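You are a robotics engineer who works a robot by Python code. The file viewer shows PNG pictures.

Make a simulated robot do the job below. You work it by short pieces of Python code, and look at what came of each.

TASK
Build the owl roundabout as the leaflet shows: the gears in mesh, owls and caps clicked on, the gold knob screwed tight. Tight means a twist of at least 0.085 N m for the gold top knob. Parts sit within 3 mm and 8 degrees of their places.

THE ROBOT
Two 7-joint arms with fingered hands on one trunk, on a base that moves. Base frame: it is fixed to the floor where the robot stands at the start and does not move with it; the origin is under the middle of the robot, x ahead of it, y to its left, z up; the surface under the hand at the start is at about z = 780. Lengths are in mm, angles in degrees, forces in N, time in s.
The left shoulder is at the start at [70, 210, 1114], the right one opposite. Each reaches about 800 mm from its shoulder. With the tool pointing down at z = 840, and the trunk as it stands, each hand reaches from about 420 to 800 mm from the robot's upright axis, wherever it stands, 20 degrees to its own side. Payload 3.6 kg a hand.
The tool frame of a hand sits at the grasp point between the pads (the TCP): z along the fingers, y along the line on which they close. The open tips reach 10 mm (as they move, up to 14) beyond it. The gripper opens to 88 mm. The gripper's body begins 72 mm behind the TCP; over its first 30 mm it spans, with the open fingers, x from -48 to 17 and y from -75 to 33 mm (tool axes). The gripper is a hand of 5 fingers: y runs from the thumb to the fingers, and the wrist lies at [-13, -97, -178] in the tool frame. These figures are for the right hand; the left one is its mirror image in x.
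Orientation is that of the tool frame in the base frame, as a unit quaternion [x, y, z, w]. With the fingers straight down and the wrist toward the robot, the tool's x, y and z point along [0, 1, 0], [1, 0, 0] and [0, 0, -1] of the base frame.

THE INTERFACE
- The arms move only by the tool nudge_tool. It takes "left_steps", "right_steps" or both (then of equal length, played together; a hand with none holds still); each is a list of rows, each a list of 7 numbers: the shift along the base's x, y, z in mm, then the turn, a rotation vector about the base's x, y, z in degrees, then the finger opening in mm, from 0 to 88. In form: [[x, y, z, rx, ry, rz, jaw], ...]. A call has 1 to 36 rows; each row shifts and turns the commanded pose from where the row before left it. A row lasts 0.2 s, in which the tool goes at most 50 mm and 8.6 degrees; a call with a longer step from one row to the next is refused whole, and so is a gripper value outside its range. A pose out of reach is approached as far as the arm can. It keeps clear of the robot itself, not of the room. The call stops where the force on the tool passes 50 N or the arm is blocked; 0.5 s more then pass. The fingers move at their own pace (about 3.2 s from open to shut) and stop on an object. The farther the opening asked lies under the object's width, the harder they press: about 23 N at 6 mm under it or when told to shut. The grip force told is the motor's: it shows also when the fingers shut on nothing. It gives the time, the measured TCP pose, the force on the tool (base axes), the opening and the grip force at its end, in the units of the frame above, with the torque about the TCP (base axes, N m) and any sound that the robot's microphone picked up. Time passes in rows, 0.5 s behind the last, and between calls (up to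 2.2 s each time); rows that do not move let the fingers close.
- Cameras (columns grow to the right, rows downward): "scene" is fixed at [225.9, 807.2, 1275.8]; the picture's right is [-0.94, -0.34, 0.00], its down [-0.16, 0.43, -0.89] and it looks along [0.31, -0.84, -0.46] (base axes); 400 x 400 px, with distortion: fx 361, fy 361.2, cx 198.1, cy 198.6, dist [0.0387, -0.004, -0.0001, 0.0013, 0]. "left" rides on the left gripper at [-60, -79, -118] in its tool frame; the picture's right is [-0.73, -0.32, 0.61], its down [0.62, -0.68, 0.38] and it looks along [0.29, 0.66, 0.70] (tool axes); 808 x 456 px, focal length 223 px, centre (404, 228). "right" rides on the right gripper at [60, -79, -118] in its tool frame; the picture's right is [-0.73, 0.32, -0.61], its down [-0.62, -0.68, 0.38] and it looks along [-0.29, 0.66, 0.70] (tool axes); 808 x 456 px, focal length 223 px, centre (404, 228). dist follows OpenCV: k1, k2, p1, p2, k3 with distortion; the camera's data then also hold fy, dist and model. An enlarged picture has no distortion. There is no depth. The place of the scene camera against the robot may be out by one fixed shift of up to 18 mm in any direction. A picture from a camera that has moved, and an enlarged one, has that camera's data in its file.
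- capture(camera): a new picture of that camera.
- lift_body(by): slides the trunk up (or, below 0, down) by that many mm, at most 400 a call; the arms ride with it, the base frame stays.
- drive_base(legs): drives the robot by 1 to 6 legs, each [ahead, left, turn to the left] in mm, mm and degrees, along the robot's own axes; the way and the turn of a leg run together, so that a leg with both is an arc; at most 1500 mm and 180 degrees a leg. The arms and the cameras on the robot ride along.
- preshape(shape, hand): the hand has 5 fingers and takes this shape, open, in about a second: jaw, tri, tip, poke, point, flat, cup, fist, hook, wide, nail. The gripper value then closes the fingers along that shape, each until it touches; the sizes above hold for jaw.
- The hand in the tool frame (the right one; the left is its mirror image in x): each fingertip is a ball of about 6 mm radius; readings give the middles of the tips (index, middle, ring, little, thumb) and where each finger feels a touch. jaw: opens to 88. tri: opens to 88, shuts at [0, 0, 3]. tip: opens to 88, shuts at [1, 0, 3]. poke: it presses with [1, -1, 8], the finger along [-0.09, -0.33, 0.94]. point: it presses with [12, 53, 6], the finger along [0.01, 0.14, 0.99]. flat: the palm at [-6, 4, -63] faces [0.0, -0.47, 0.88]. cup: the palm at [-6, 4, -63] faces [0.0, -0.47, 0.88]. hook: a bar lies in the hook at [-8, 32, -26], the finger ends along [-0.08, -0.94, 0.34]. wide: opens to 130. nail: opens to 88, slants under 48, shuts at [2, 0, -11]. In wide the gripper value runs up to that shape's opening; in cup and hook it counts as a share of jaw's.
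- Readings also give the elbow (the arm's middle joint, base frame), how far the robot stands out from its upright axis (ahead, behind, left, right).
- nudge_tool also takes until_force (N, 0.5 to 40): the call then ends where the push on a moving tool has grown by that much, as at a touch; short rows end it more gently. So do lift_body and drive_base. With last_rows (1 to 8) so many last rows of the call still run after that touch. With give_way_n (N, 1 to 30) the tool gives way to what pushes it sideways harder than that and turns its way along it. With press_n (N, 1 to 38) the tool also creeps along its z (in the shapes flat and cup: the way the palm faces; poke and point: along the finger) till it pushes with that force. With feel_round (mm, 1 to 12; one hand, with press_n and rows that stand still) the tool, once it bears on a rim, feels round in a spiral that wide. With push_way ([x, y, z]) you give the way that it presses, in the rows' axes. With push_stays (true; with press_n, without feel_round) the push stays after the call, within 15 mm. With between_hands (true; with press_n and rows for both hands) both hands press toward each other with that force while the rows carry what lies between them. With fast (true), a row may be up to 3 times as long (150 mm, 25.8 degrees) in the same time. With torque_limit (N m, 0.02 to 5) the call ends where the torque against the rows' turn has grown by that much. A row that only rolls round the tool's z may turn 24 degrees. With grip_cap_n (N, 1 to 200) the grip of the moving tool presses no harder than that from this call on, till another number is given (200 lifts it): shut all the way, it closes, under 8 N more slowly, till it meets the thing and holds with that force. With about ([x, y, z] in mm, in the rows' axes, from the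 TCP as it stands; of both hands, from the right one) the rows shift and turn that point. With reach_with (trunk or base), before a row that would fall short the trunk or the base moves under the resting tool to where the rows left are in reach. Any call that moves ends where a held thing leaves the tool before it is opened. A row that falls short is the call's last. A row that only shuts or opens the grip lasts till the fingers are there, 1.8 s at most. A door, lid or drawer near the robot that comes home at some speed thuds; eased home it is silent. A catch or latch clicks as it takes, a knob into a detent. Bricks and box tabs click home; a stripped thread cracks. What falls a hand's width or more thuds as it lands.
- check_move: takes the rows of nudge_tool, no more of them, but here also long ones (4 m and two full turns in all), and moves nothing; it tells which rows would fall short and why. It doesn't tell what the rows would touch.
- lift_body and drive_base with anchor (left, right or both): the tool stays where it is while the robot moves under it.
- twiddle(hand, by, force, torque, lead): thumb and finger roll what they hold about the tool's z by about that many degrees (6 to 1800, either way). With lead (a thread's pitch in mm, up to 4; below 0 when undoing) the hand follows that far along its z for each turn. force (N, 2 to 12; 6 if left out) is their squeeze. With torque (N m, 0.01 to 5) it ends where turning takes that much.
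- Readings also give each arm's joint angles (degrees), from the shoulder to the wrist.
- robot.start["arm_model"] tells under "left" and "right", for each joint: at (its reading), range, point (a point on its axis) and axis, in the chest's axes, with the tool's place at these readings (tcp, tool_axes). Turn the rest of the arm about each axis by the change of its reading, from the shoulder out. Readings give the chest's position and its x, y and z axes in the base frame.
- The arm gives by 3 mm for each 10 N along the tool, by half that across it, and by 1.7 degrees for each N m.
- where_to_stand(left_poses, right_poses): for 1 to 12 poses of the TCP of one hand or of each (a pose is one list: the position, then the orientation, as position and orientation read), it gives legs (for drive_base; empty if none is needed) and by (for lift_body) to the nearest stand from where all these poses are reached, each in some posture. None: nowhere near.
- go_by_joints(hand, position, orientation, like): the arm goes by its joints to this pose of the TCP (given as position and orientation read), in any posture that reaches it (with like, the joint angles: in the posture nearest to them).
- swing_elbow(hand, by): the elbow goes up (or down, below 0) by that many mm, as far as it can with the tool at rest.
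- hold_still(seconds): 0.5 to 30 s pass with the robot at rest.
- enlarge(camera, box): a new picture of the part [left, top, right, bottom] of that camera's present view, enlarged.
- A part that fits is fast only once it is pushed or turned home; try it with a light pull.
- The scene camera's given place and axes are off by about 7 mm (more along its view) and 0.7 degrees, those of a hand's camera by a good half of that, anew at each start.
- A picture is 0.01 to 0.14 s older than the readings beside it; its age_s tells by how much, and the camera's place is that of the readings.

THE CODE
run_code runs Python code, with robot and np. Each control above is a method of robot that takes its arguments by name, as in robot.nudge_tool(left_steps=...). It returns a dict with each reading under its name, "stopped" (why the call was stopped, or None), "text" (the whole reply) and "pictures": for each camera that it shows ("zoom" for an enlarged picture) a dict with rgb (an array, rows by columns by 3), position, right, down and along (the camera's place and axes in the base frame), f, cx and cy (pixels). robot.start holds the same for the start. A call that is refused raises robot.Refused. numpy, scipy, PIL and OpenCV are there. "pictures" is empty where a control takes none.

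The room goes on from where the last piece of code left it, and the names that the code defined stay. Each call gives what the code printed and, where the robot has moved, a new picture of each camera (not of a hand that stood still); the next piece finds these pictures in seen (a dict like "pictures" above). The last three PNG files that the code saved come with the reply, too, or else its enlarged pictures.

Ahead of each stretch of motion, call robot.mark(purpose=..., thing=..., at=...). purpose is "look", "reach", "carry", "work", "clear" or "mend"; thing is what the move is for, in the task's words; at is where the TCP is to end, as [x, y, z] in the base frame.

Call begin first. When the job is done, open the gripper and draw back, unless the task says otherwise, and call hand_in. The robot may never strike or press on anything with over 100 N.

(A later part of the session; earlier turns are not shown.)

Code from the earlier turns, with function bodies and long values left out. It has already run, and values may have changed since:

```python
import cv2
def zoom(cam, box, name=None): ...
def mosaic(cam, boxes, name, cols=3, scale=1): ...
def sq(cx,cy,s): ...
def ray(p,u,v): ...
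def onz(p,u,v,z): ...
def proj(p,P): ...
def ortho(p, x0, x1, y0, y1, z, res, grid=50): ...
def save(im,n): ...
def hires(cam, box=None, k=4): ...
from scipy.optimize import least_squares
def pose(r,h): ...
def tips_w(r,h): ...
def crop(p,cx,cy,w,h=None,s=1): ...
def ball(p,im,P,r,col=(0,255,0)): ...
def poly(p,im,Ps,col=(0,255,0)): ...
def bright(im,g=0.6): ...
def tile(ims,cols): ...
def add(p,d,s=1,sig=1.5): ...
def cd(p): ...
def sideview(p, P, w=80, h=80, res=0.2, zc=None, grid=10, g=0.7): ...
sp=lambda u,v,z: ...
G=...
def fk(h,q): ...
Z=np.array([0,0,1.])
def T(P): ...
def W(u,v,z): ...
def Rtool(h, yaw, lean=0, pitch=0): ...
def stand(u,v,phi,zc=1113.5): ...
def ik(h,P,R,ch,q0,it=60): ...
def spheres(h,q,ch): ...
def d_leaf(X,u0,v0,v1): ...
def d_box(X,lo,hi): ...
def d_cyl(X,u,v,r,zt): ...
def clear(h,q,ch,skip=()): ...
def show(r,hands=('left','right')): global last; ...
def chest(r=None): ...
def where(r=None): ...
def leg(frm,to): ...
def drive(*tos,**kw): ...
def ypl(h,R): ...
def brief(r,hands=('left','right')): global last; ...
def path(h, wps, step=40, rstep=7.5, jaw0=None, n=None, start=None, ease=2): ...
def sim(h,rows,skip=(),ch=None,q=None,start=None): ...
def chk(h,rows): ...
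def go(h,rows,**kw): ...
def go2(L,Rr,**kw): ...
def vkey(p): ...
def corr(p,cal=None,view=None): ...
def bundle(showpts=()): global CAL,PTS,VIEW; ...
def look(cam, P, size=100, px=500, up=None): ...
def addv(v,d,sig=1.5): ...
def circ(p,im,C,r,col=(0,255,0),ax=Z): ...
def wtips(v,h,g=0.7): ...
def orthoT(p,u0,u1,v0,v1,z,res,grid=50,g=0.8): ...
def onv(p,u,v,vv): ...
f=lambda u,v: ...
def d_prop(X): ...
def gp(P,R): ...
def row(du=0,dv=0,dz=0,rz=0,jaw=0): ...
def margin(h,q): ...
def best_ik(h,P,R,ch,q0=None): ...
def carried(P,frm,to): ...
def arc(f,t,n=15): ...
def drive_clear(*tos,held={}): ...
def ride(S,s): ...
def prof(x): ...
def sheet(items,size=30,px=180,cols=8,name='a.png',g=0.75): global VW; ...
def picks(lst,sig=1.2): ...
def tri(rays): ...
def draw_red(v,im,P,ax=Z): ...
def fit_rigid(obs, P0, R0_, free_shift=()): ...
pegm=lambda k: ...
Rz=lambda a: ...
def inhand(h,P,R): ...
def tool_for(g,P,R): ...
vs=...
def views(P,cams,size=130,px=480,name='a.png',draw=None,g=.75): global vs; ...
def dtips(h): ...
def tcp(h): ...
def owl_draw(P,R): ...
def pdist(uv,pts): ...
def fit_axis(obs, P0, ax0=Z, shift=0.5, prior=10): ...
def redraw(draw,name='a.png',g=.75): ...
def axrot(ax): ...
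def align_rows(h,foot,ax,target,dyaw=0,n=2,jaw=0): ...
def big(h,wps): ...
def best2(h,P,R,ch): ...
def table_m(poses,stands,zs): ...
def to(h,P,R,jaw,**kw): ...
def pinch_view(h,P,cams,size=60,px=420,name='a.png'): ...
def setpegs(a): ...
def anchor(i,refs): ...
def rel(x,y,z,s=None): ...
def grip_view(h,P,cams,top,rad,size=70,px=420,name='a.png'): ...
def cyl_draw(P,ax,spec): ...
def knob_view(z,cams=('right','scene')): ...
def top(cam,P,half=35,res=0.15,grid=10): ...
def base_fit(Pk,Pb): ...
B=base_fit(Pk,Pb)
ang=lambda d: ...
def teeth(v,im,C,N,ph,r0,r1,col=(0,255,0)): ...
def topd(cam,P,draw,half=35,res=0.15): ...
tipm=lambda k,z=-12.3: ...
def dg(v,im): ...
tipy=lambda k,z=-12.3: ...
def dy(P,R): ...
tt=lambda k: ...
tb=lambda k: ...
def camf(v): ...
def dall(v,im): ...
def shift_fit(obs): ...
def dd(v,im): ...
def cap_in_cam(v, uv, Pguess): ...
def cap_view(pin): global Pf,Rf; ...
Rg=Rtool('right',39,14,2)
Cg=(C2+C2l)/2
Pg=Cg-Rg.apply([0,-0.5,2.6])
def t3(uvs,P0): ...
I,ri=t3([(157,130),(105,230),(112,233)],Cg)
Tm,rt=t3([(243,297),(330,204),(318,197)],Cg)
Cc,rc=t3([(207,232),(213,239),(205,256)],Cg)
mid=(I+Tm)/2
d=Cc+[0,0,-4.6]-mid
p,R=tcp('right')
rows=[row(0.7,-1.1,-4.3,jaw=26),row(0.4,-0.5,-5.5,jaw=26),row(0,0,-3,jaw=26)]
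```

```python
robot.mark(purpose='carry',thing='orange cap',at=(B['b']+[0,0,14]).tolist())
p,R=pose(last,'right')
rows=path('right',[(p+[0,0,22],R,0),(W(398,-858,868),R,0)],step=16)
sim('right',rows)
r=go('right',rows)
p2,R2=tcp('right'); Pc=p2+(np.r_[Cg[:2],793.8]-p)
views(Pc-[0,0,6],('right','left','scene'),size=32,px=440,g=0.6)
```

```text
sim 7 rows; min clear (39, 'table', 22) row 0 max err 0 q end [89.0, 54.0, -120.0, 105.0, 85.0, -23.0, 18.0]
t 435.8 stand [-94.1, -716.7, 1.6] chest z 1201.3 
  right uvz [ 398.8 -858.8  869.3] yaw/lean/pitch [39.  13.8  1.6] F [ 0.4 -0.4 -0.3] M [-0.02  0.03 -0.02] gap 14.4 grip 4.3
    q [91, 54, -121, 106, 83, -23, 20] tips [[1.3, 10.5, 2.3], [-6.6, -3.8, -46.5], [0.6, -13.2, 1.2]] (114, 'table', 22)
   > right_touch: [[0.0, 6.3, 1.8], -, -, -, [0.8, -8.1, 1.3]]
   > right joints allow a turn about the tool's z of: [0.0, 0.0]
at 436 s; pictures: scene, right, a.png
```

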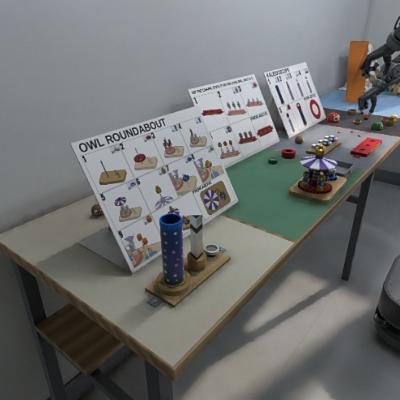

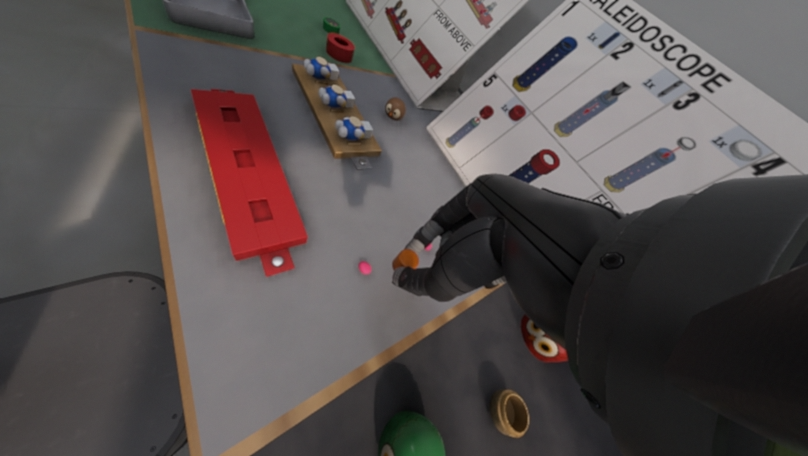

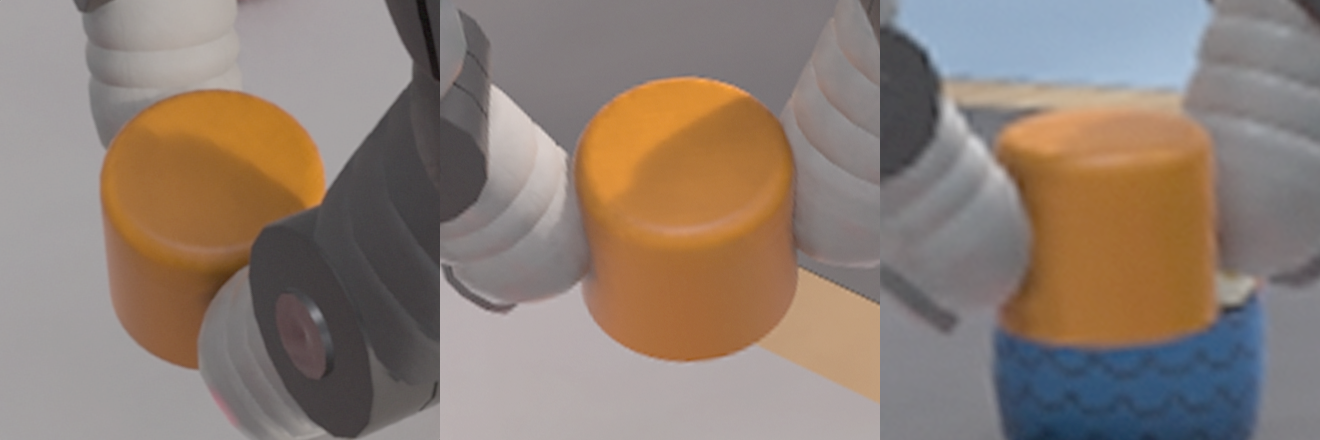

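```python
from scipy.spatial import ConvexHull
def cap_model(P,ax,H=13.6,Rr=8.,f=1.3):
    a=np.cross(ax,[1,0.01,0]);a/=np.linalg.norm(a);b=np.cross(ax,a); tt=np.linspace(0,2*np.pi,90,endpoint=False)
    prof=[(-f+f*np.sin(k),Rr-f+f*np.cos(k)) for k in np.linspace(0,np.pi/2,6)]+[(-H,Rr)]
    return np.concatenate([P+z*ax+r_*(np.outer(np.cos(tt),a)+np.outer(np.sin(tt),b)) for z,r_ in prof])
def hull_d(uv,pts):
    eq=ConvexHull(uv).equations; return (pts@eq[:,:2].T+eq[:,2]).max(1)
def orange_edge(v,thr=0.5):
    im=v['rgb'].astype(float); s=(im[...,0]-im[...,2])/(im.sum(2)+20); g=im[...,1]/(im[...,0]+1)
    c=im.shape[0]//2; ref=np.percentile(s[c-40:c+40,c-40:c+40],70)
    m=((cv2.GaussianBlur(s,(0,0),1)>thr*ref)&(g<0.8)).astype(np.uint8)
    cs,_=cv2.findContours(m,cv2.RETR_EXTERNAL,cv2.CHAIN_APPROX_NONE); ct=max(cs,key=cv2.contourArea)[:,0].astype(float)
    return ct[hull_d(ct,ct)>-1.0][::3]
def fit_cap(vv,E,P0,free=False):
    n=len(vv)
    def res(x):
        ax=np.array([x[3],x[4],1.]); ax/=np.linalg.norm(ax); M=cap_model(x[:3],ax,*(x[5:8])); r=[]
        for i,(v,e) in enumerate(zip(vv,E)):
            sc=v['f']/np.linalg.norm(x[:3]-v['position']); d=hull_d(proj(v,M)+x[8+2*i:10+2*i]*sc,e)/sc/0.15; r.append(np.sign(d)*np.sqrt(np.log1p(d*d)))
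        r+= [x[8:]/0.5,(x[5:8]-[13.6,8,1.3])/(0.3 if free else 0.01)]; return np.concatenate(r)
    s=least_squares(res,np.r_[P0,0,0,13.6,8,1.3,np.zeros(2*n)],x_scale=np.r_[1,1,1,.05,.05,np.ones(3+2*n)]); x=s.x; ax=np.array([x[3],x[4],1.]); ax/=np.linalg.norm(ax)
    print('rms',np.sqrt(np.mean(s.fun**2)).round(2),'top',T(x[:3]),'tilt',np.degrees(T(ax)[:2]),'dims',x[5:8],'shifts',x[8:])
    ims=[]
    for i,(v,e) in enumerate(zip(vv,E)):
        im=bright(v['rgb'],0.6); sc=v['f']/np.linalg.norm(x[:3]-v['position']); uv=proj(v,cap_model(x[:3],ax,*x[5:8]))+x[8+2*i:10+2*i]*sc
        cv2.polylines(im,[uv[ConvexHull(uv).vertices].round().astype(np.int32)],True,(0,255,0),1)
        for q_ in e: cv2.circle(im,tuple(int(a) for a in q_),1,(0,0,255),-1)
        ims.append(im)
    save(tile(ims,n),'a.png'); return x,ax
E=[orange_edge(v) for v in vs]
x,ax=fit_cap(vs,E,Pc+[0,0,0],free=True)
```

```text
rms 0.52 top [ 395.52 -856.42  873.73] tilt [1.24 1.86] dims [13.64  7.85  0.81] shifts [ 0.18 -0.03  1.2  -0.72 -0.52  0.31]
at 436 s; pictures: a.png
```

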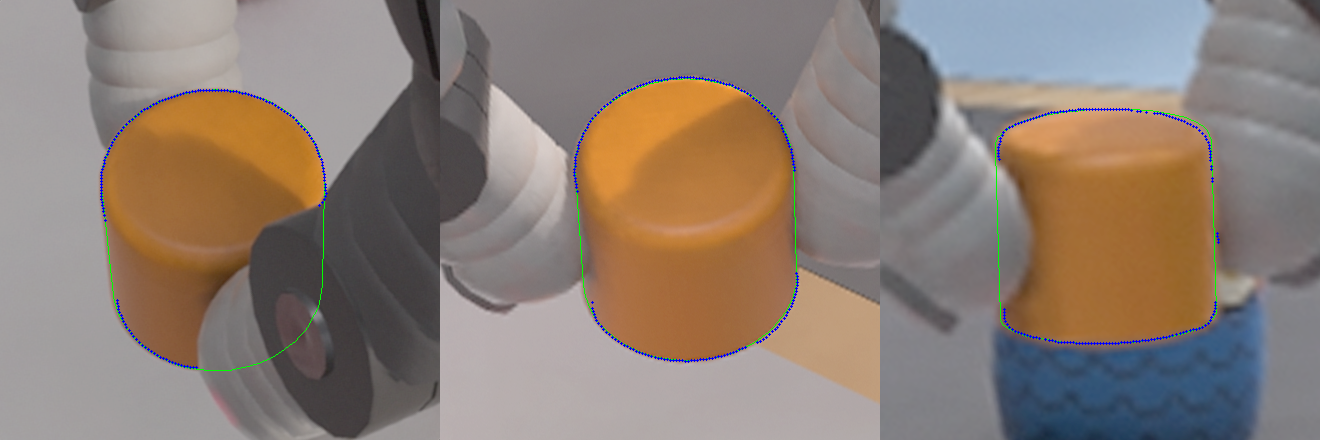

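```python
v=vs[0]; co,cR=camf(v); Ptop=x[:3]+x[8]*v['right']+x[9]*v['down']
gcam=(cR.inv().apply(Ptop-co),cR.inv()*axrot(ax))
p,R=tcp('right'); print('in tool',R.inv().apply(Ptop-p))
S=(-152,-146,2.4)
m=drive_clear(S,held={'right':(9,12)}); assert m>25
r=drive(S)
sheet([('right','pb'),('left','pb'),('scene','pb'),('right','c1'),('right','crk'),('left','crk'),('scene','crk'),('right','ball3'),('left','ball3'),('scene','ball3')],size=30,px=240,cols=5,g=0.6)
```

```text
in tool [ 3.53 -1.36 -3.37]
drive clear left (122, 'shaft', 'tips') tcp ends [ 262.  -15. 1072.]
drive clear right (47, 'shaft', 'tips') tcp ends [ 336. -281.  872.]
legs [[-37.9, 572.4, 0.8]]
t 439.6 stand [-157.5, -130.5, 2.3] chest z 1202.1 
  left uvz [ 264.1    0.4 1071.5] yaw/lean/pitch [-2.3 12.  -0. ] F [0.9 0.1 0.5] M [-0.02 -0.01 -0.01] gap 37.9 grip 0.0
    q [118, 56, -111, 139, 66, -63, 90] tips [[-6.4, 24.4, 3.2], [7.1, 25.3, 3.3], [-0.4, -26.6, 2.1]] (235, 'shaft', 22)
  right uvz [ 338.9 -263.2  870. ] yaw/lean/pitch [39.8 13.8  1.7] F [-0.2  0.2  0.1] M [-0.02 -0.02 -0.02] gap 14.4 grip 4.0
    q [91, 54, -121, 106, 83, -23, 20] tips [[1.3, 10.5, 2.3], [-6.6, -3.8, -46.5], [0.6, -13.2, 1.2]] (42, 'shaft', 22)
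   > right_touch: [[0.2, 6.7, 2.4], -, -, -, [0.9, -8.1, 1.0]]
at 440 s; pictures: scene, right, left, a.png
```

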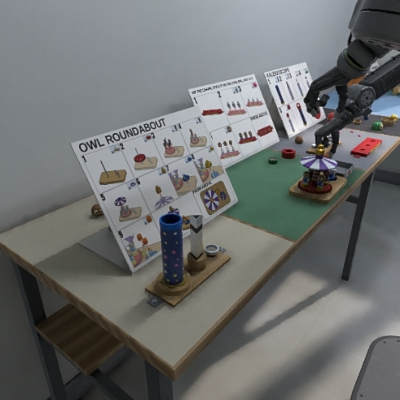

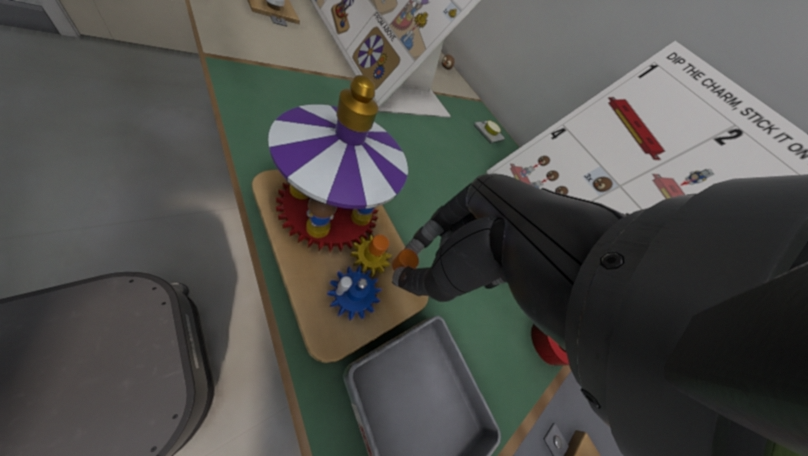

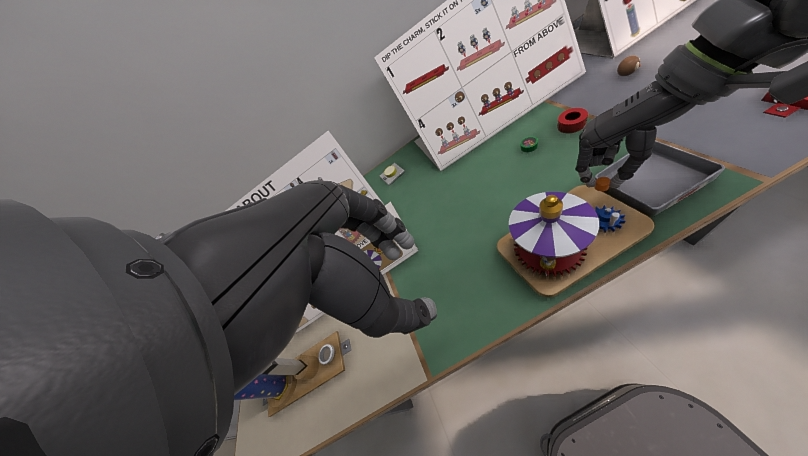

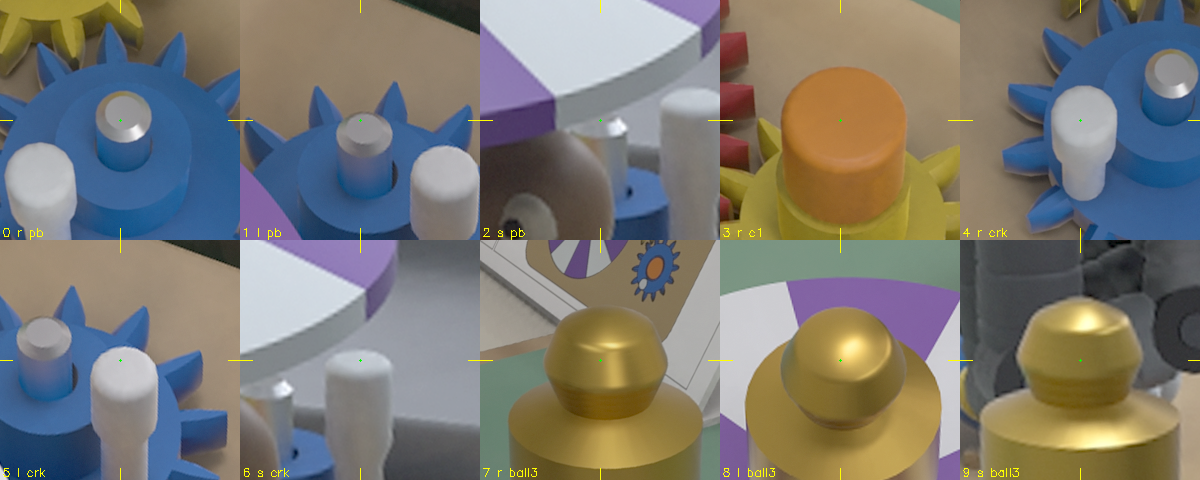

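```python
v0=look('right',B['b'],50,100); co,cR=camf(v0); Pf,Rf=co+cR.apply(gcam[0]),cR*gcam[1]; ax=Rf.apply(Z); print(T(Pf-13.6*ax),np.degrees(T(ax)[:2]))
hov=B['b']+W(1.2,-0.3,7)
rows=align_rows('right',Pf-13.6*ax,ax,hov,1,4)
sim('right',rows)
r=go('right',rows)
v0=look('right',B['b'],50,100); co,cR=camf(v0); Pf,Rf=co+cR.apply(gcam[0]),cR*gcam[1]; ax=Rf.apply(Z); print(T(Pf-13.6*ax),np.degrees(T(ax)[:2]))
views(B['b']+W(-3,0,8),('right','left','scene'),size=44,px=480,g=0.6)
```

```text
[ 337.67 -261.98  859.58] [1.25 1.95]
sim 4 rows; min clear (24, 'shaft', 22) row 3 max err 0 q end [86.0, 55.0, -121.0, 108.0, 75.0, -18.0, 24.0]
t 440.9 stand [-157.5, -130.6, 2.3] chest z 1201.7 
  right uvz [ 317.  -259.8  847.8] yaw/lean/pitch [41.  14.8 -0.4] F [-0.   0.1  1.3] M [ 0.04 -0.03 -0.02] gap 14.8 grip 4.3
    q [86, 56, -121, 108, 74, -19, 25] tips [[1.4, 12.2, 3.0], [-6.6, -3.8, -46.5], [1.1, -11.8, 2.3]] (22, 'shaft', 22)
   > right_touch: [[1.2, 8.2, 2.4], -, -, -, [0.9, -7.5, 0.9]]
   > right joints allow a turn about the tool's z of: [0.0, 0.0]
[ 315.47 -260.26  836.77] [ 0.14 -0.18]
at 441 s; pictures: scene, right, a.png
```

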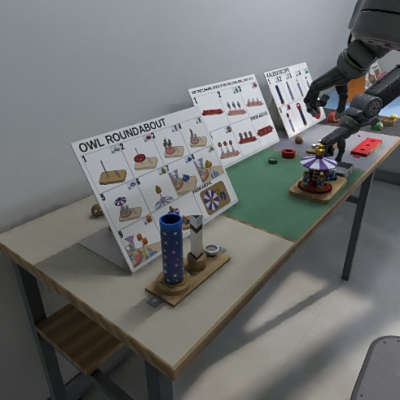

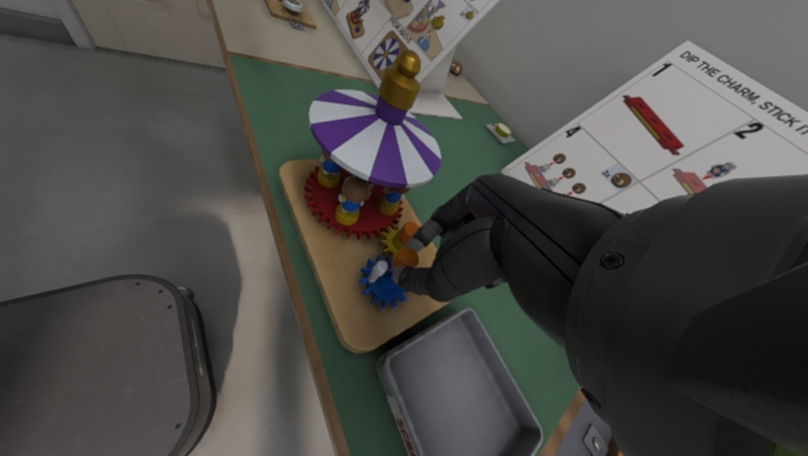

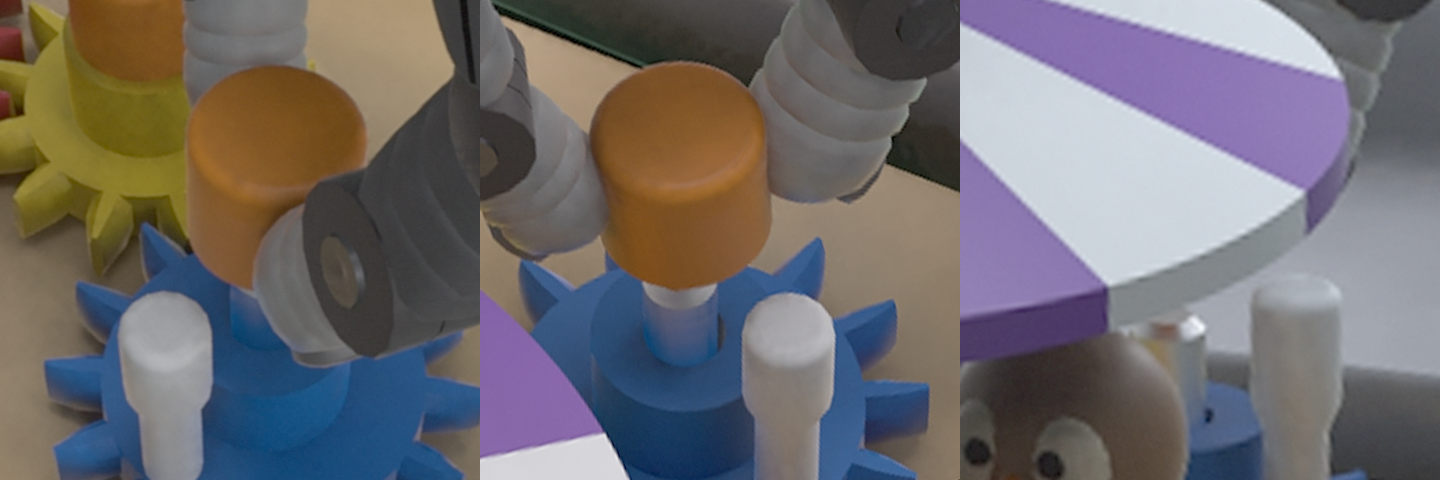

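```python
vs3=list(vs)
views(B['b']+W(0,0,4),('right','left'),size=36,px=720,g=0.55)
```

```text
at 441 s; pictures: a.png
```

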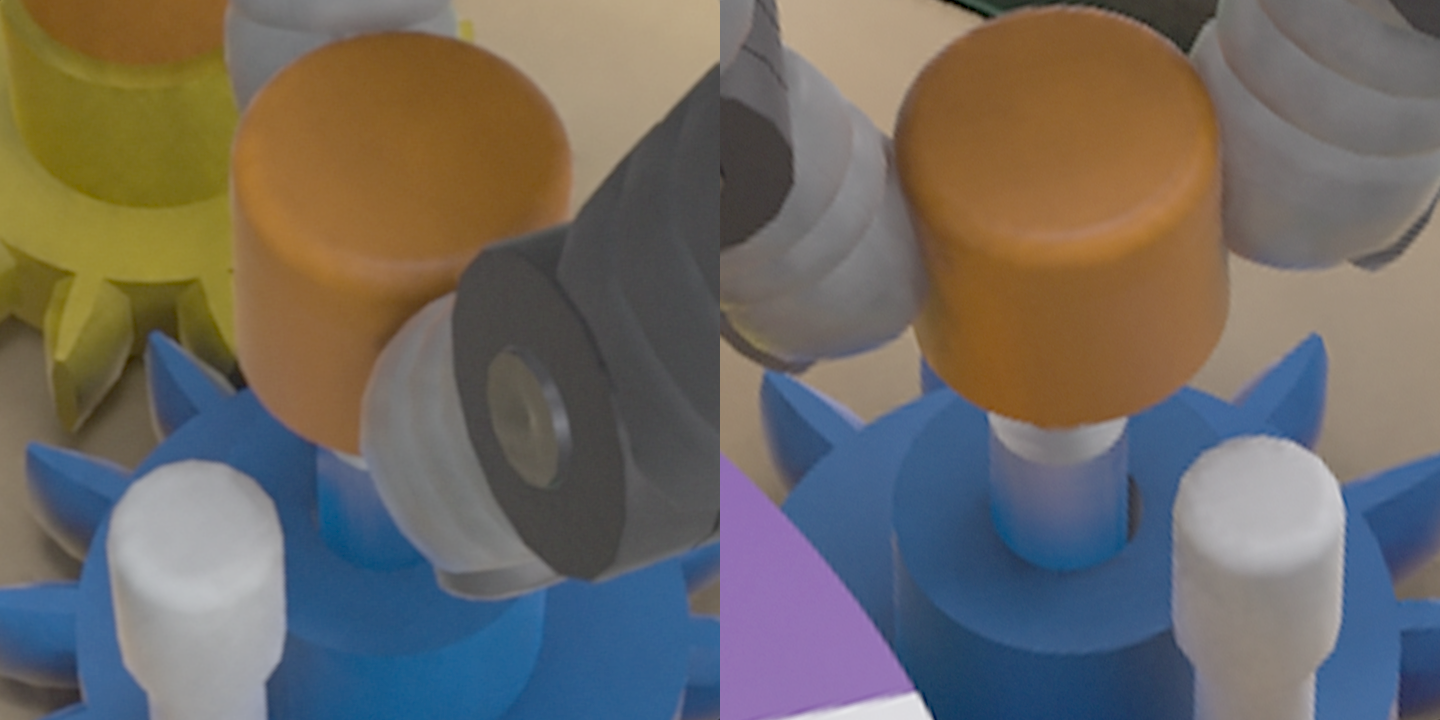

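```python
E=[np.array([(234,155),(240,115),(265,80),(310,48),(360,34),(400,31),(450,37),(500,58),(545,95),(567,135),(571,165),(571,200),(235,260),(236,330),(242,372),(262,402),(295,433),(330,450),(355,456)],float),
   np.array([(175,150),(185,105),(215,60),(260,24),(310,9),(340,7),(390,14),(440,40),(480,85),(499,135),(503,190),(506,250),(507,295),(498,340),(470,382),(430,408),(390,423),(350,428),(305,423),(260,405),(220,372),(200,340)],float)]
tt=np.linspace(0,2*np.pi,180); ring=lambda P,r_:P+r_*np.stack([np.cos(tt),np.sin(tt),0*tt],1)
sh=[]
for v,(cx_,by),ck in zip(vs,[(386.5,570),(340.5,571)],[(194,515),(540,487)]):
    uv=proj(v,ring(B['b']-[0,0,10.8],3.5)); s_=np.array([cx_-(uv[:,0].min()+uv[:,0].max())/2,by-uv[:,1].max()]); sh.append(s_); print('shift',s_,'width',np.ptp(uv[:,0]),'crank',np.array(ck)-proj(v,G['crk']))
def res(x):
    ax=np.array([x[3],x[4],1.]); ax/=np.linalg.norm(ax); M=cap_model(x[:3],ax,13.64,x[5],x[6])
    return np.concatenate([hull_d(proj(v,M)+s_,e)/1.5 for v,e,s_ in zip(vs,E,sh)]+[[(x[5]-8)/0.1,(x[6]-1)/0.3]])
s=least_squares(res,np.r_[Pf,0,0,8,1],x_scale=[1,1,1,.05,.05,1,1]); x=s.x; ax2=np.array([x[3],x[4],1.]); ax2/=np.linalg.norm(ax2)
foot2=x[:3]-13.64*ax2
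print('rms',np.sqrt(np.mean(s.fun**2)),'foot rel pin',T(foot2-B['b']),'tilt',np.degrees(T(ax2)[:2]),x[5:])
for v in vs: print(T(v['right']),T(v['along']))
```

```text
shift [26.5   1.46] width 130.60706666343805 crank [ 27.11 -11.34]
shift [-19.5  -13.42] width 136.33202639406522 crank [-23.05 -16.81]
rms 1.1406581236924296 foot rel pin [-0.27 -0.61  7.43] tilt [3.58 0.44] [7.84 0.63]
[ 0.4  -0.91  0.  ] [ 0.5   0.22 -0.84]
[-0.87 -0.49  0.  ] [ 0.28 -0.51 -0.81]
at 441 s; pictures: none, as the robot has not moved
```

```python
axc=ax2*0.85+0.15*Z; axc/=np.linalg.norm(axc)
robot.mark(purpose='work',thing='orange cap',at=(B['b']).tolist())
rows=align_rows('right',foot2,axc,B['b']+[0,0,2],0,2)+[row(dz=-1.5)]*6
r=go('right',rows,until_force=3.5)
views(B['b']+W(0,0,-2),('right','left','scene'),size=44,px=480,g=0.55)
```

```text
t 443.6 stand [-157.5, -130.6, 2.3] chest z 1201.6 
  right uvz [ 316.  -257.7  833.1] yaw/lean/pitch [41.  12.9 -2.9] F [-0.4 -2.2 -0.6] M [-0.02 -0.01  0.  ] gap 13.4 grip 4.7
    q [80, 56, -117, 108, 62, -18, 33] tips [[0.0, 12.2, 3.2], [-6.6, -3.8, -46.5], [0.0, -11.9, 1.7]] (15, 'shaft', 22)
   > right_touch: [[0.0, 8.7, 2.1], -, -, -, [0.4, -7.7, 1.6]]
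   > right joints allow a turn about the tool's z of: [180.0, 0.0]
at 444 s; pictures: scene, right, a.png
```

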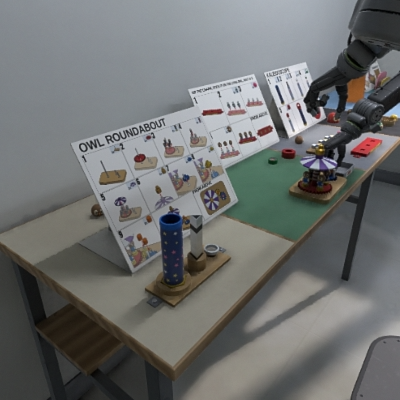

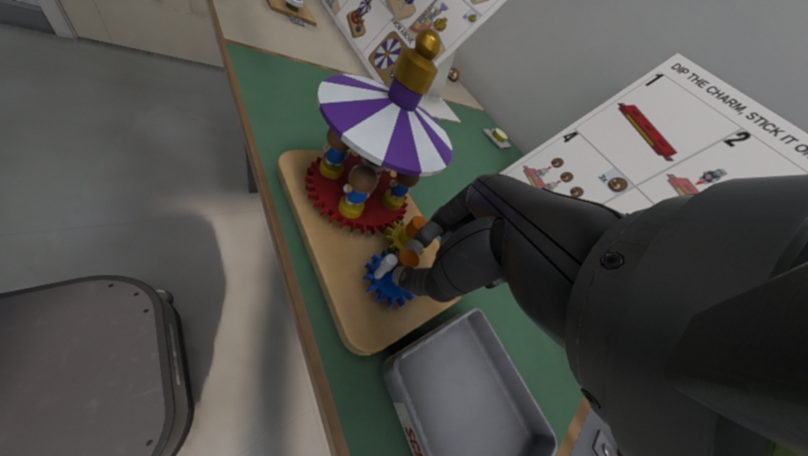

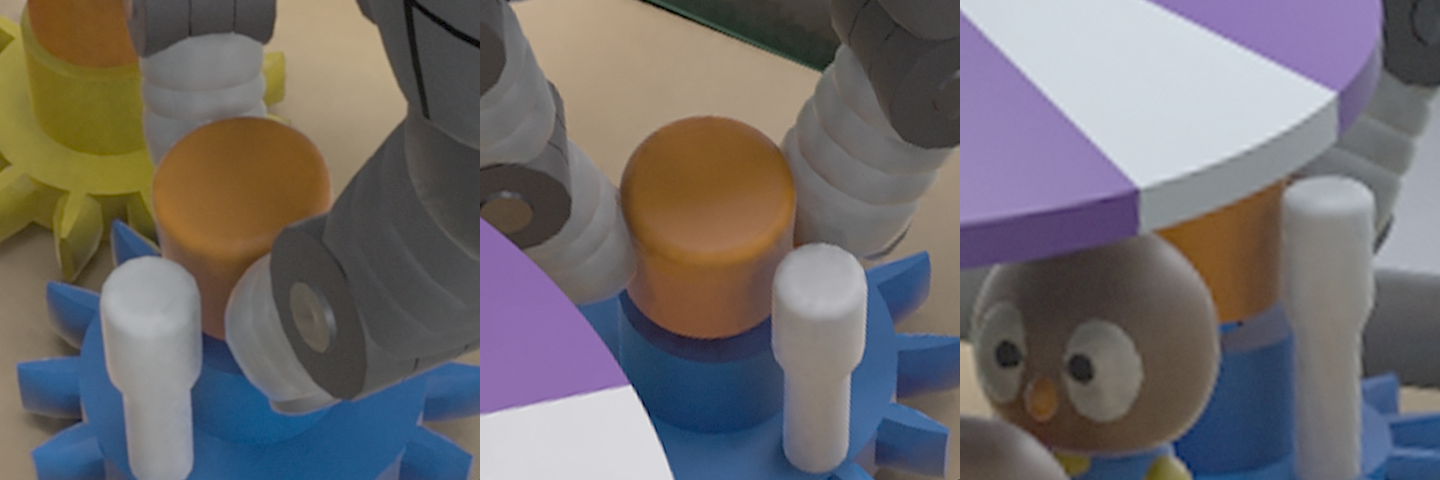

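```python
rows=[row(du=-0.1,dv=-0.6),row()]+[row(dz=-1.1)]*7
r=go('right',rows,until_force=13,grip_cap_n=14)
views(B['b']+W(0,0,-2),('right','left','scene'),size=44,px=480,g=0.55)
```

```text
t 445.8 stand [-157.5, -130.6, 2.3] chest z 1201.2 
  right uvz [ 317.3 -259.1  828.6] yaw/lean/pitch [41.1 12.9 -3.2] F [ 0.5 -0.3  8.6] M [ 0.02 -0.   -0.01] gap 13.2 grip 14.0
    q [80, 56, -117, 107, 62, -17, 32] tips [[1.6, 9.9, 2.9], [-7.9, -2.4, -48.9], [0.1, -11.4, 2.2]] (17, 'shaft', 22)
   > right_touch: [[0.7, 6.7, 2.5], -, -, -, [0.3, -8.2, 1.6]]
   > right joints allow a turn about the tool's z of: [180.0, 0.0]
at 446 s; pictures: scene, right, a.png
```

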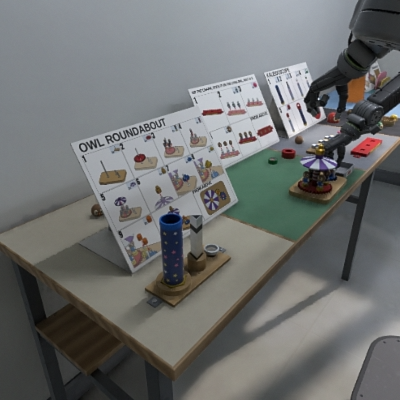

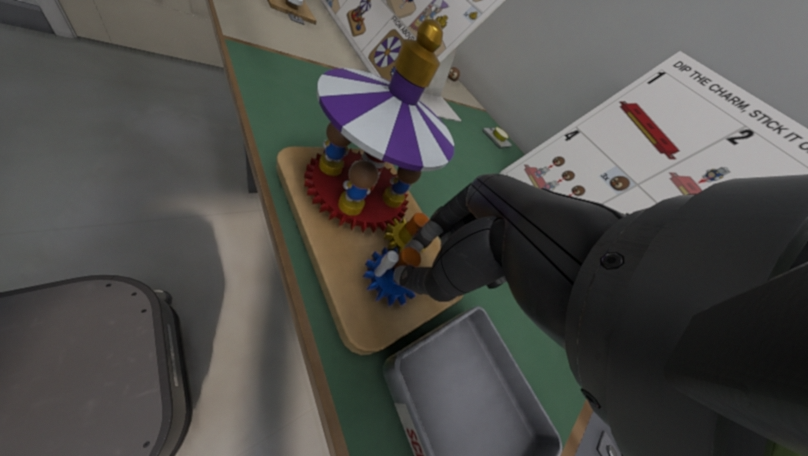

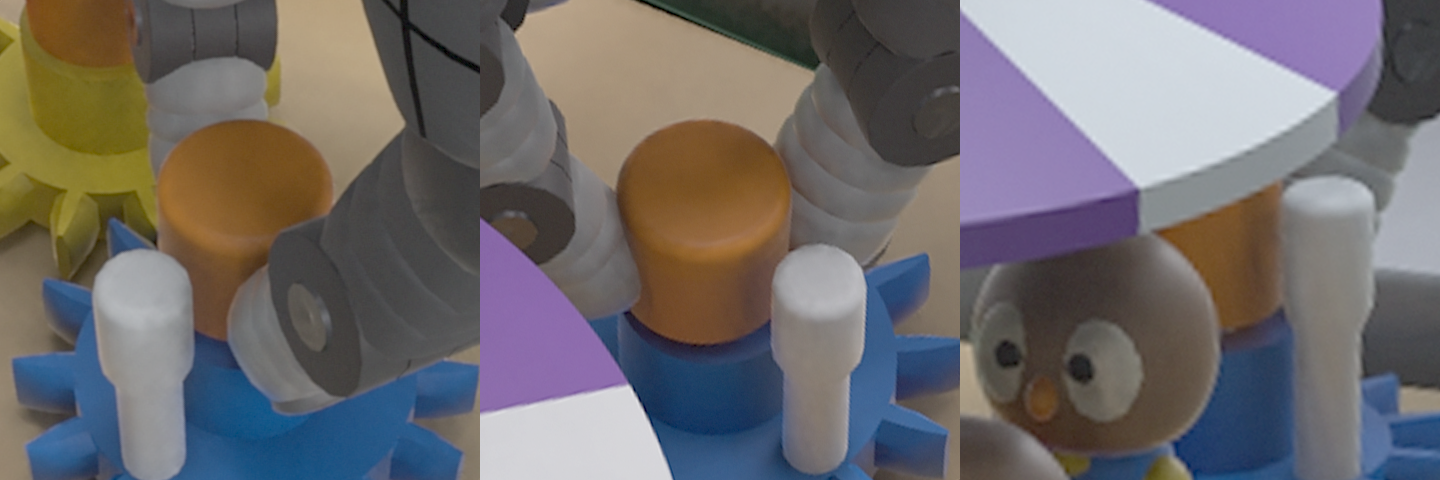

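```python
r=go('right',[row(dz=-1.2)]*3,until_force=8,grip_cap_n=15)
views(B['b']+W(0,0,-2),('right','left','scene'),size=44,px=480,g=0.55)
```

```text
t 446.9 stand [-157.5, -130.5, 2.3] chest z 1201.8 
  right uvz [ 316.  -259.   825.9] yaw/lean/pitch [41.2 12.9 -3.2] F [-1.   1.1  9. ] M [0.01 0.03 0.06] gap 12.5 grip 14.6
    q [79, 56, -117, 107, 62, -16, 32] tips [[2.1, 10.0, 2.3], [-7.6, -2.1, -50.4], [-1.6, -11.0, 1.9]] (15, 'shaft', 22)
   > right_touch: [[1.0, 8.3, 2.9], -, -, -, [-1.3, -7.3, 2.0]]
   > right joints allow a turn about the tool's z of: [180.0, 0.0]
   > heard: snap
at 447 s; pictures: scene, right, a.png
```

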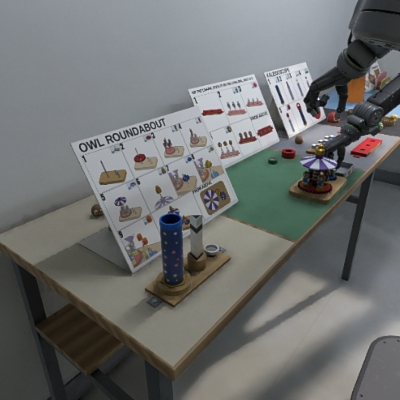

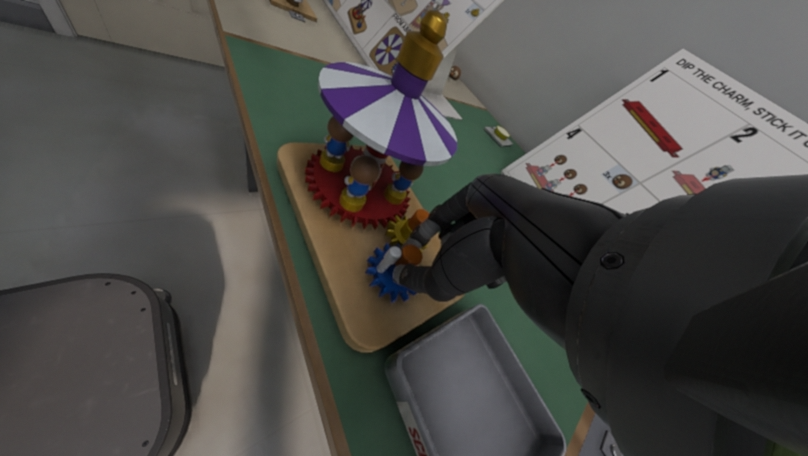

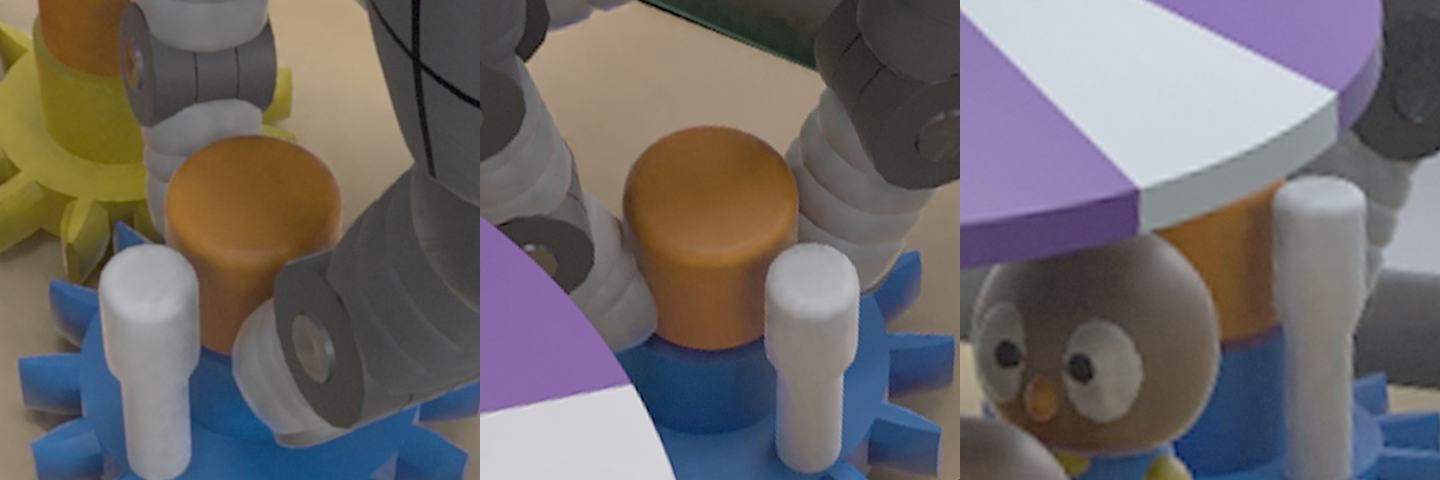

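```python
p,R=pose(last,'right')
E_=W(265,-335,950)
rows=[row(dz=2.7,jaw=0),row(jaw=19)]+path('right',[(p+W(0,-0.5,22),R,19),(W(300,-290,885),Rtool('right',32,10,0),19),(E_,Rtool('right',20,5,0),60)],step=28,start=(p,R),jaw0=19)
print(np.round(rows,1))
sim('right',rows); c=chk('right',rows); assert 'every row' in c['text']
robot.mark(purpose='clear',thing='orange cap',at=E_.tolist())
r=go('right',rows)
views(W(325,-200,850),('right','left','scene'),size=220,px=520,g=0.6)
```

```text
[[  0.    0.    2.7   0.    0.    0.    0. ]
 [  0.    0.    0.    0.    0.    0.   19. ]
 [ -0.   -0.1   9.4   0.    0.    0.   19. ]
 [ -0.5  -0.9  16.4  -0.1   0.   -0.1  19. ]
 [-12.3 -12.6  19.5  -2.    1.4  -4.9  19. ]
 [-15.5 -13.8  19.   -2.2   0.7  -5.4  19. ]
 [-14.  -10.6  19.8  -1.7  -0.   -4.   60. ]
 [-14.5  -9.8  19.9  -1.5  -0.2  -3.7  60. ]
 [-10.   -5.9  13.4  -0.9  -0.3  -2.2  60. ]
 [ -5.1  -2.8   6.7  -0.4  -0.2  -1.   60. ]]
sim 10 rows; min clear (18, 'shaft', 22) row 0 max err 0 q end [92.0, 80.0, -109.0, 137.0, 51.0, -49.0, 55.0]
check: every row is in reach
right fingertips at the last pose, as now bent (base frame): [[159.0, -398.0, 946.0], [148.0, -412.0, 998.0], [146.0, -427.0, 1002.0], [146.0, -437.0, 1005.0], [138.0, -400.0, 947.0]]
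t 450.2 stand [-157.5, -130.6, 2.3] chest z 1202.5 
  right uvz [ 265.6 -333.6  948.6] yaw/lean/pitch [19.7  4.9 -0.1] F [-0.8  0.2 -0.7] M [0.03 0.02 0.03] gap 60.8 grip 0.1
    q [90, 80, -108, 138, 49, -50, 57] tips [[0.9, 35.9, 3.2], [-6.3, -3.7, -40.4], [0.5, -36.3, 3.5]] (149, 'shaft', 22)
   > right joints allow a turn about the tool's z of: [120.0, -200.0]
at 450 s; pictures: scene, right, a.png
```

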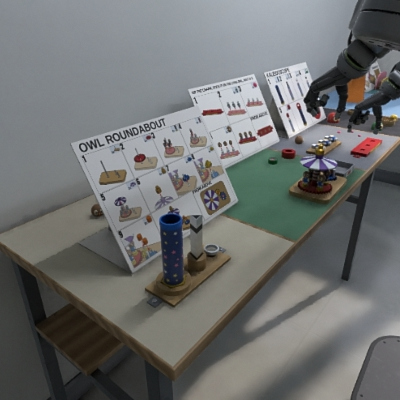

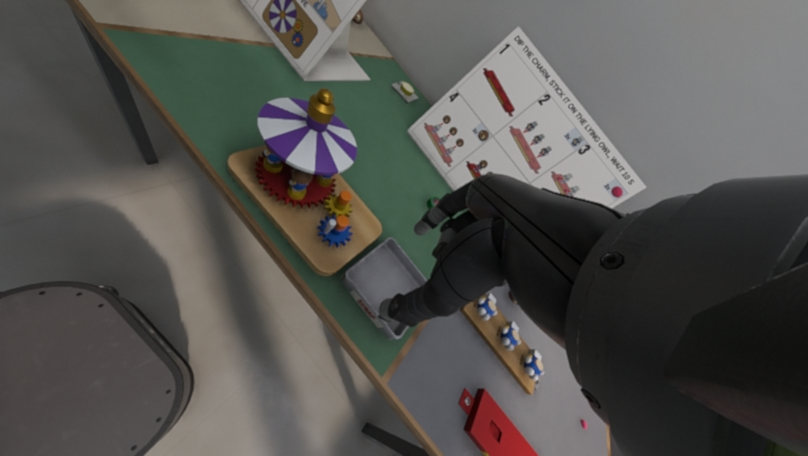

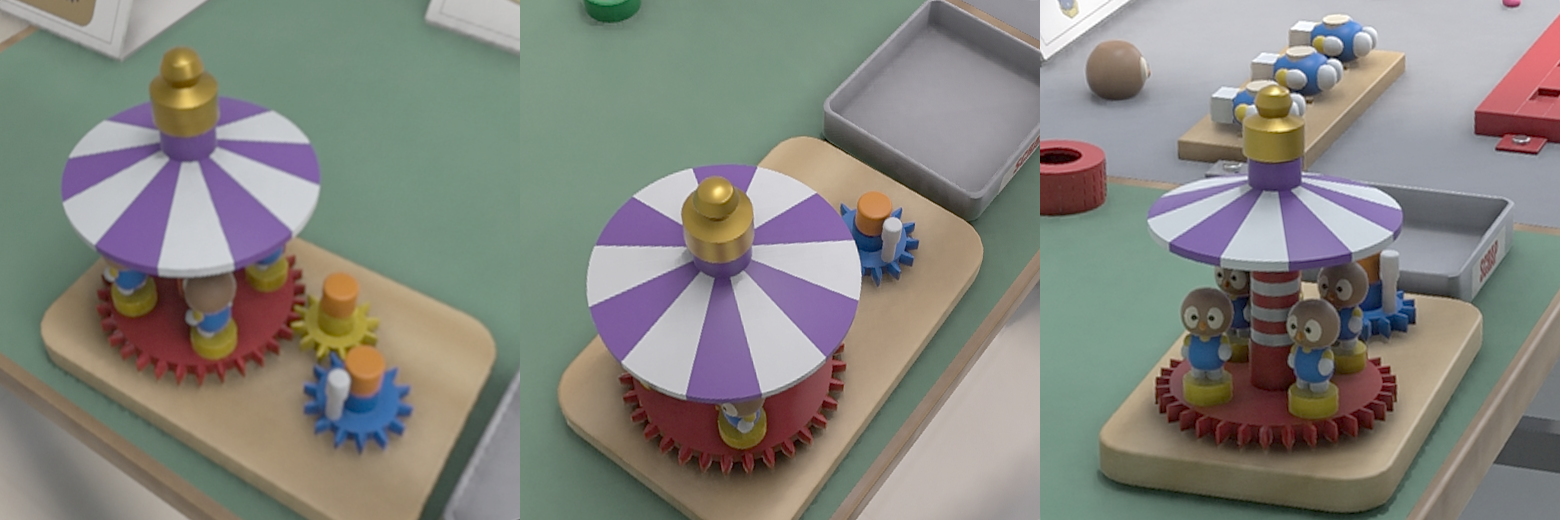

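```python
views(W(545,238,915),('scene',),size=440,px=1300,g=0.8,name='leaf.png')
views(W(330,-232,812),('right',),size=100,px=700,g=0.6,name='mesh.png')
views(W(324,-166,860),('scene',),size=170,px=700,g=0.6,name='side.png')
```

```text
at 450 s; pictures: leaf.png, mesh.png, side.png
```

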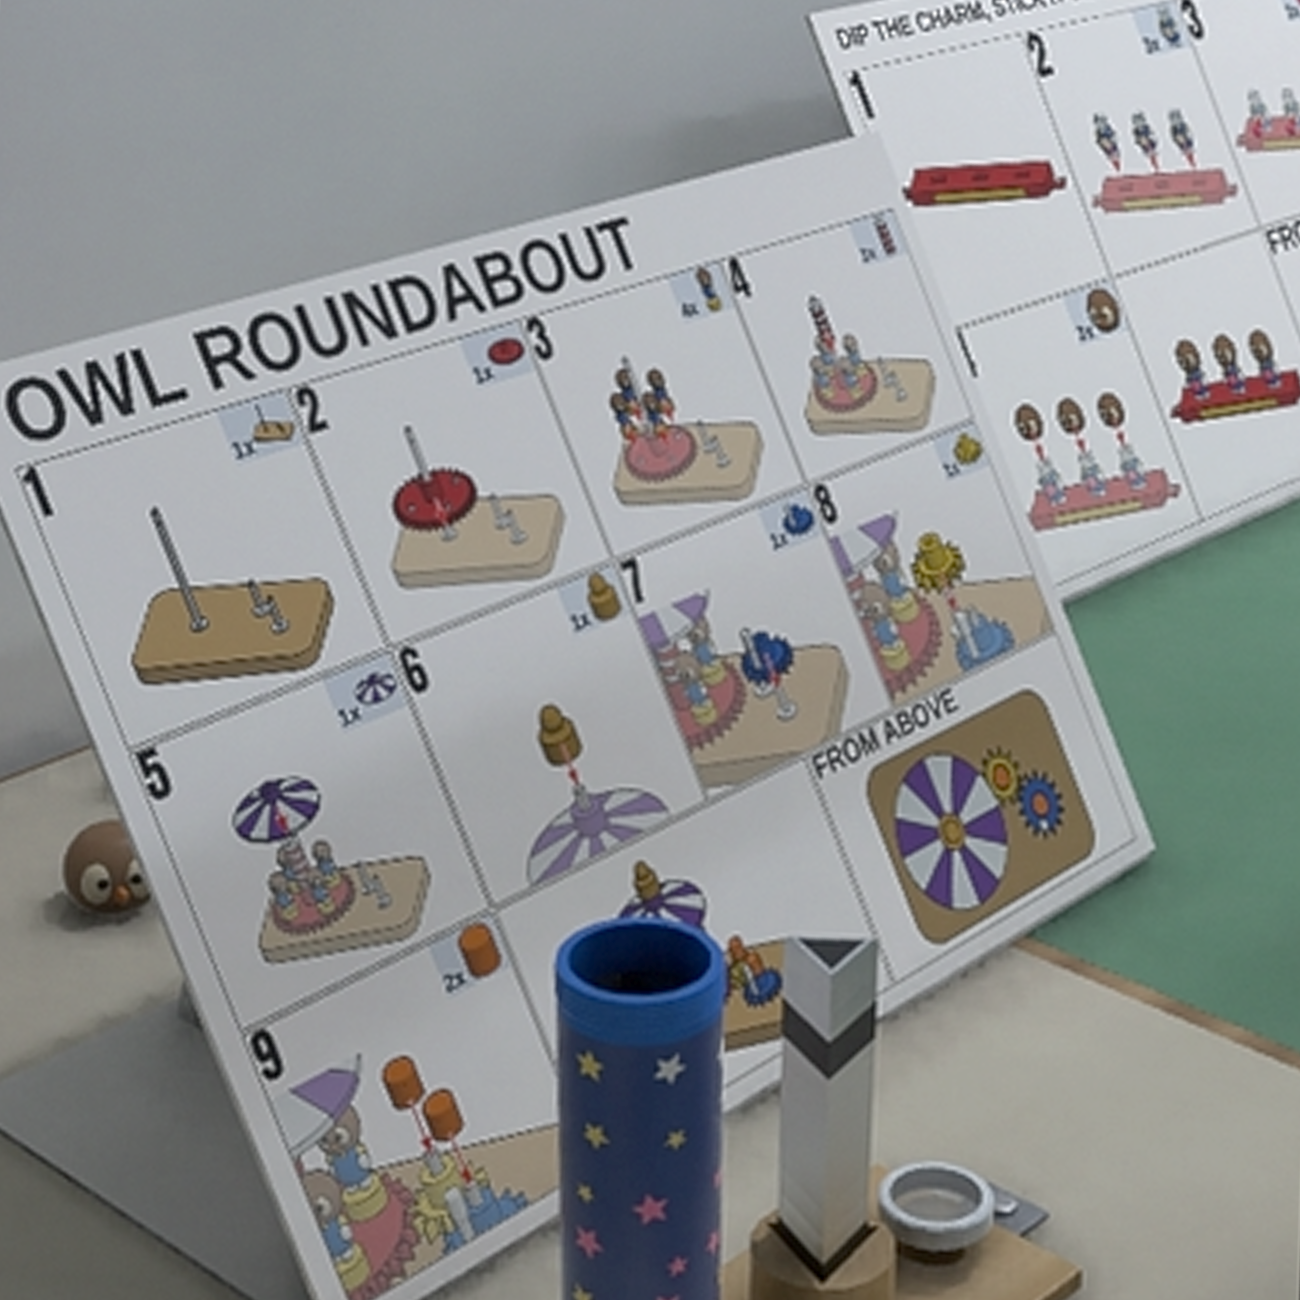

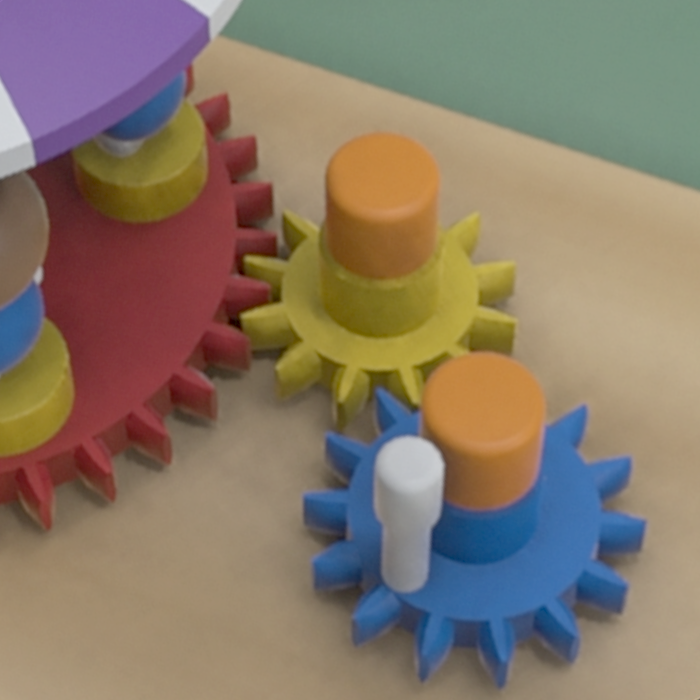

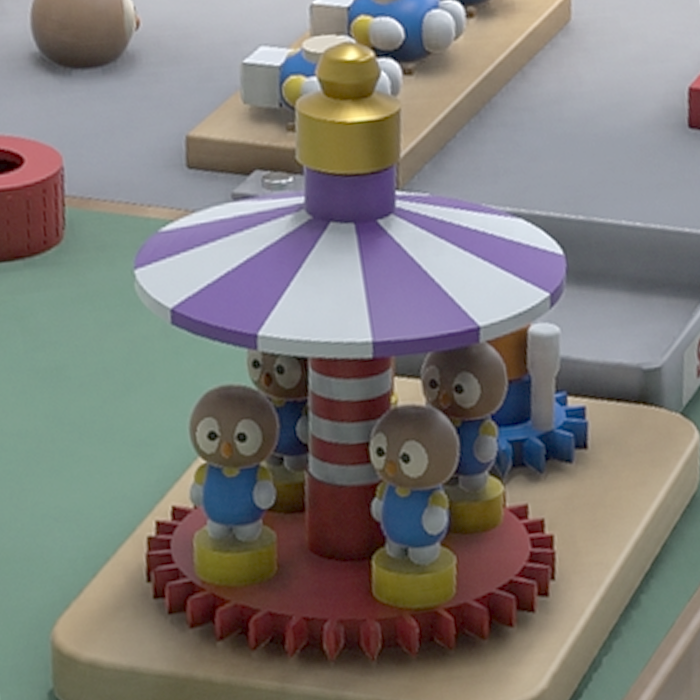

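```python
def LP(a,b): # a: 0 left..1 right, b: 0 bottom..1 top
    return (PTS['oBL']*(1-a)+PTS['oBR']*a)*(1-b)+(PTS['oTL']*(1-a)+PTS['oTR']*a)*b
ims=[]
for a,b in ((0.58,0.76),(0.11,0.40),(0.55,0.45),(0.79,0.45),(0.07,0.15),(0.83,0.72)):
    v=look('scene',LP(a,b),75,500); ims.append(bright(v['rgb'],0.7))
save(tile(ims,3),'a.png')
import os; print(sorted(os.listdir('.')))
```

```text
['.link', '.mark', '.new', '.shown', 'H0.pkl', 'a.png', 'b.png', 'c.png', 'leaf.png', 'mesh.png', 'now.json', 'pics', 'printed.txt', 'side.png']
at 450 s; pictures: a.png
```

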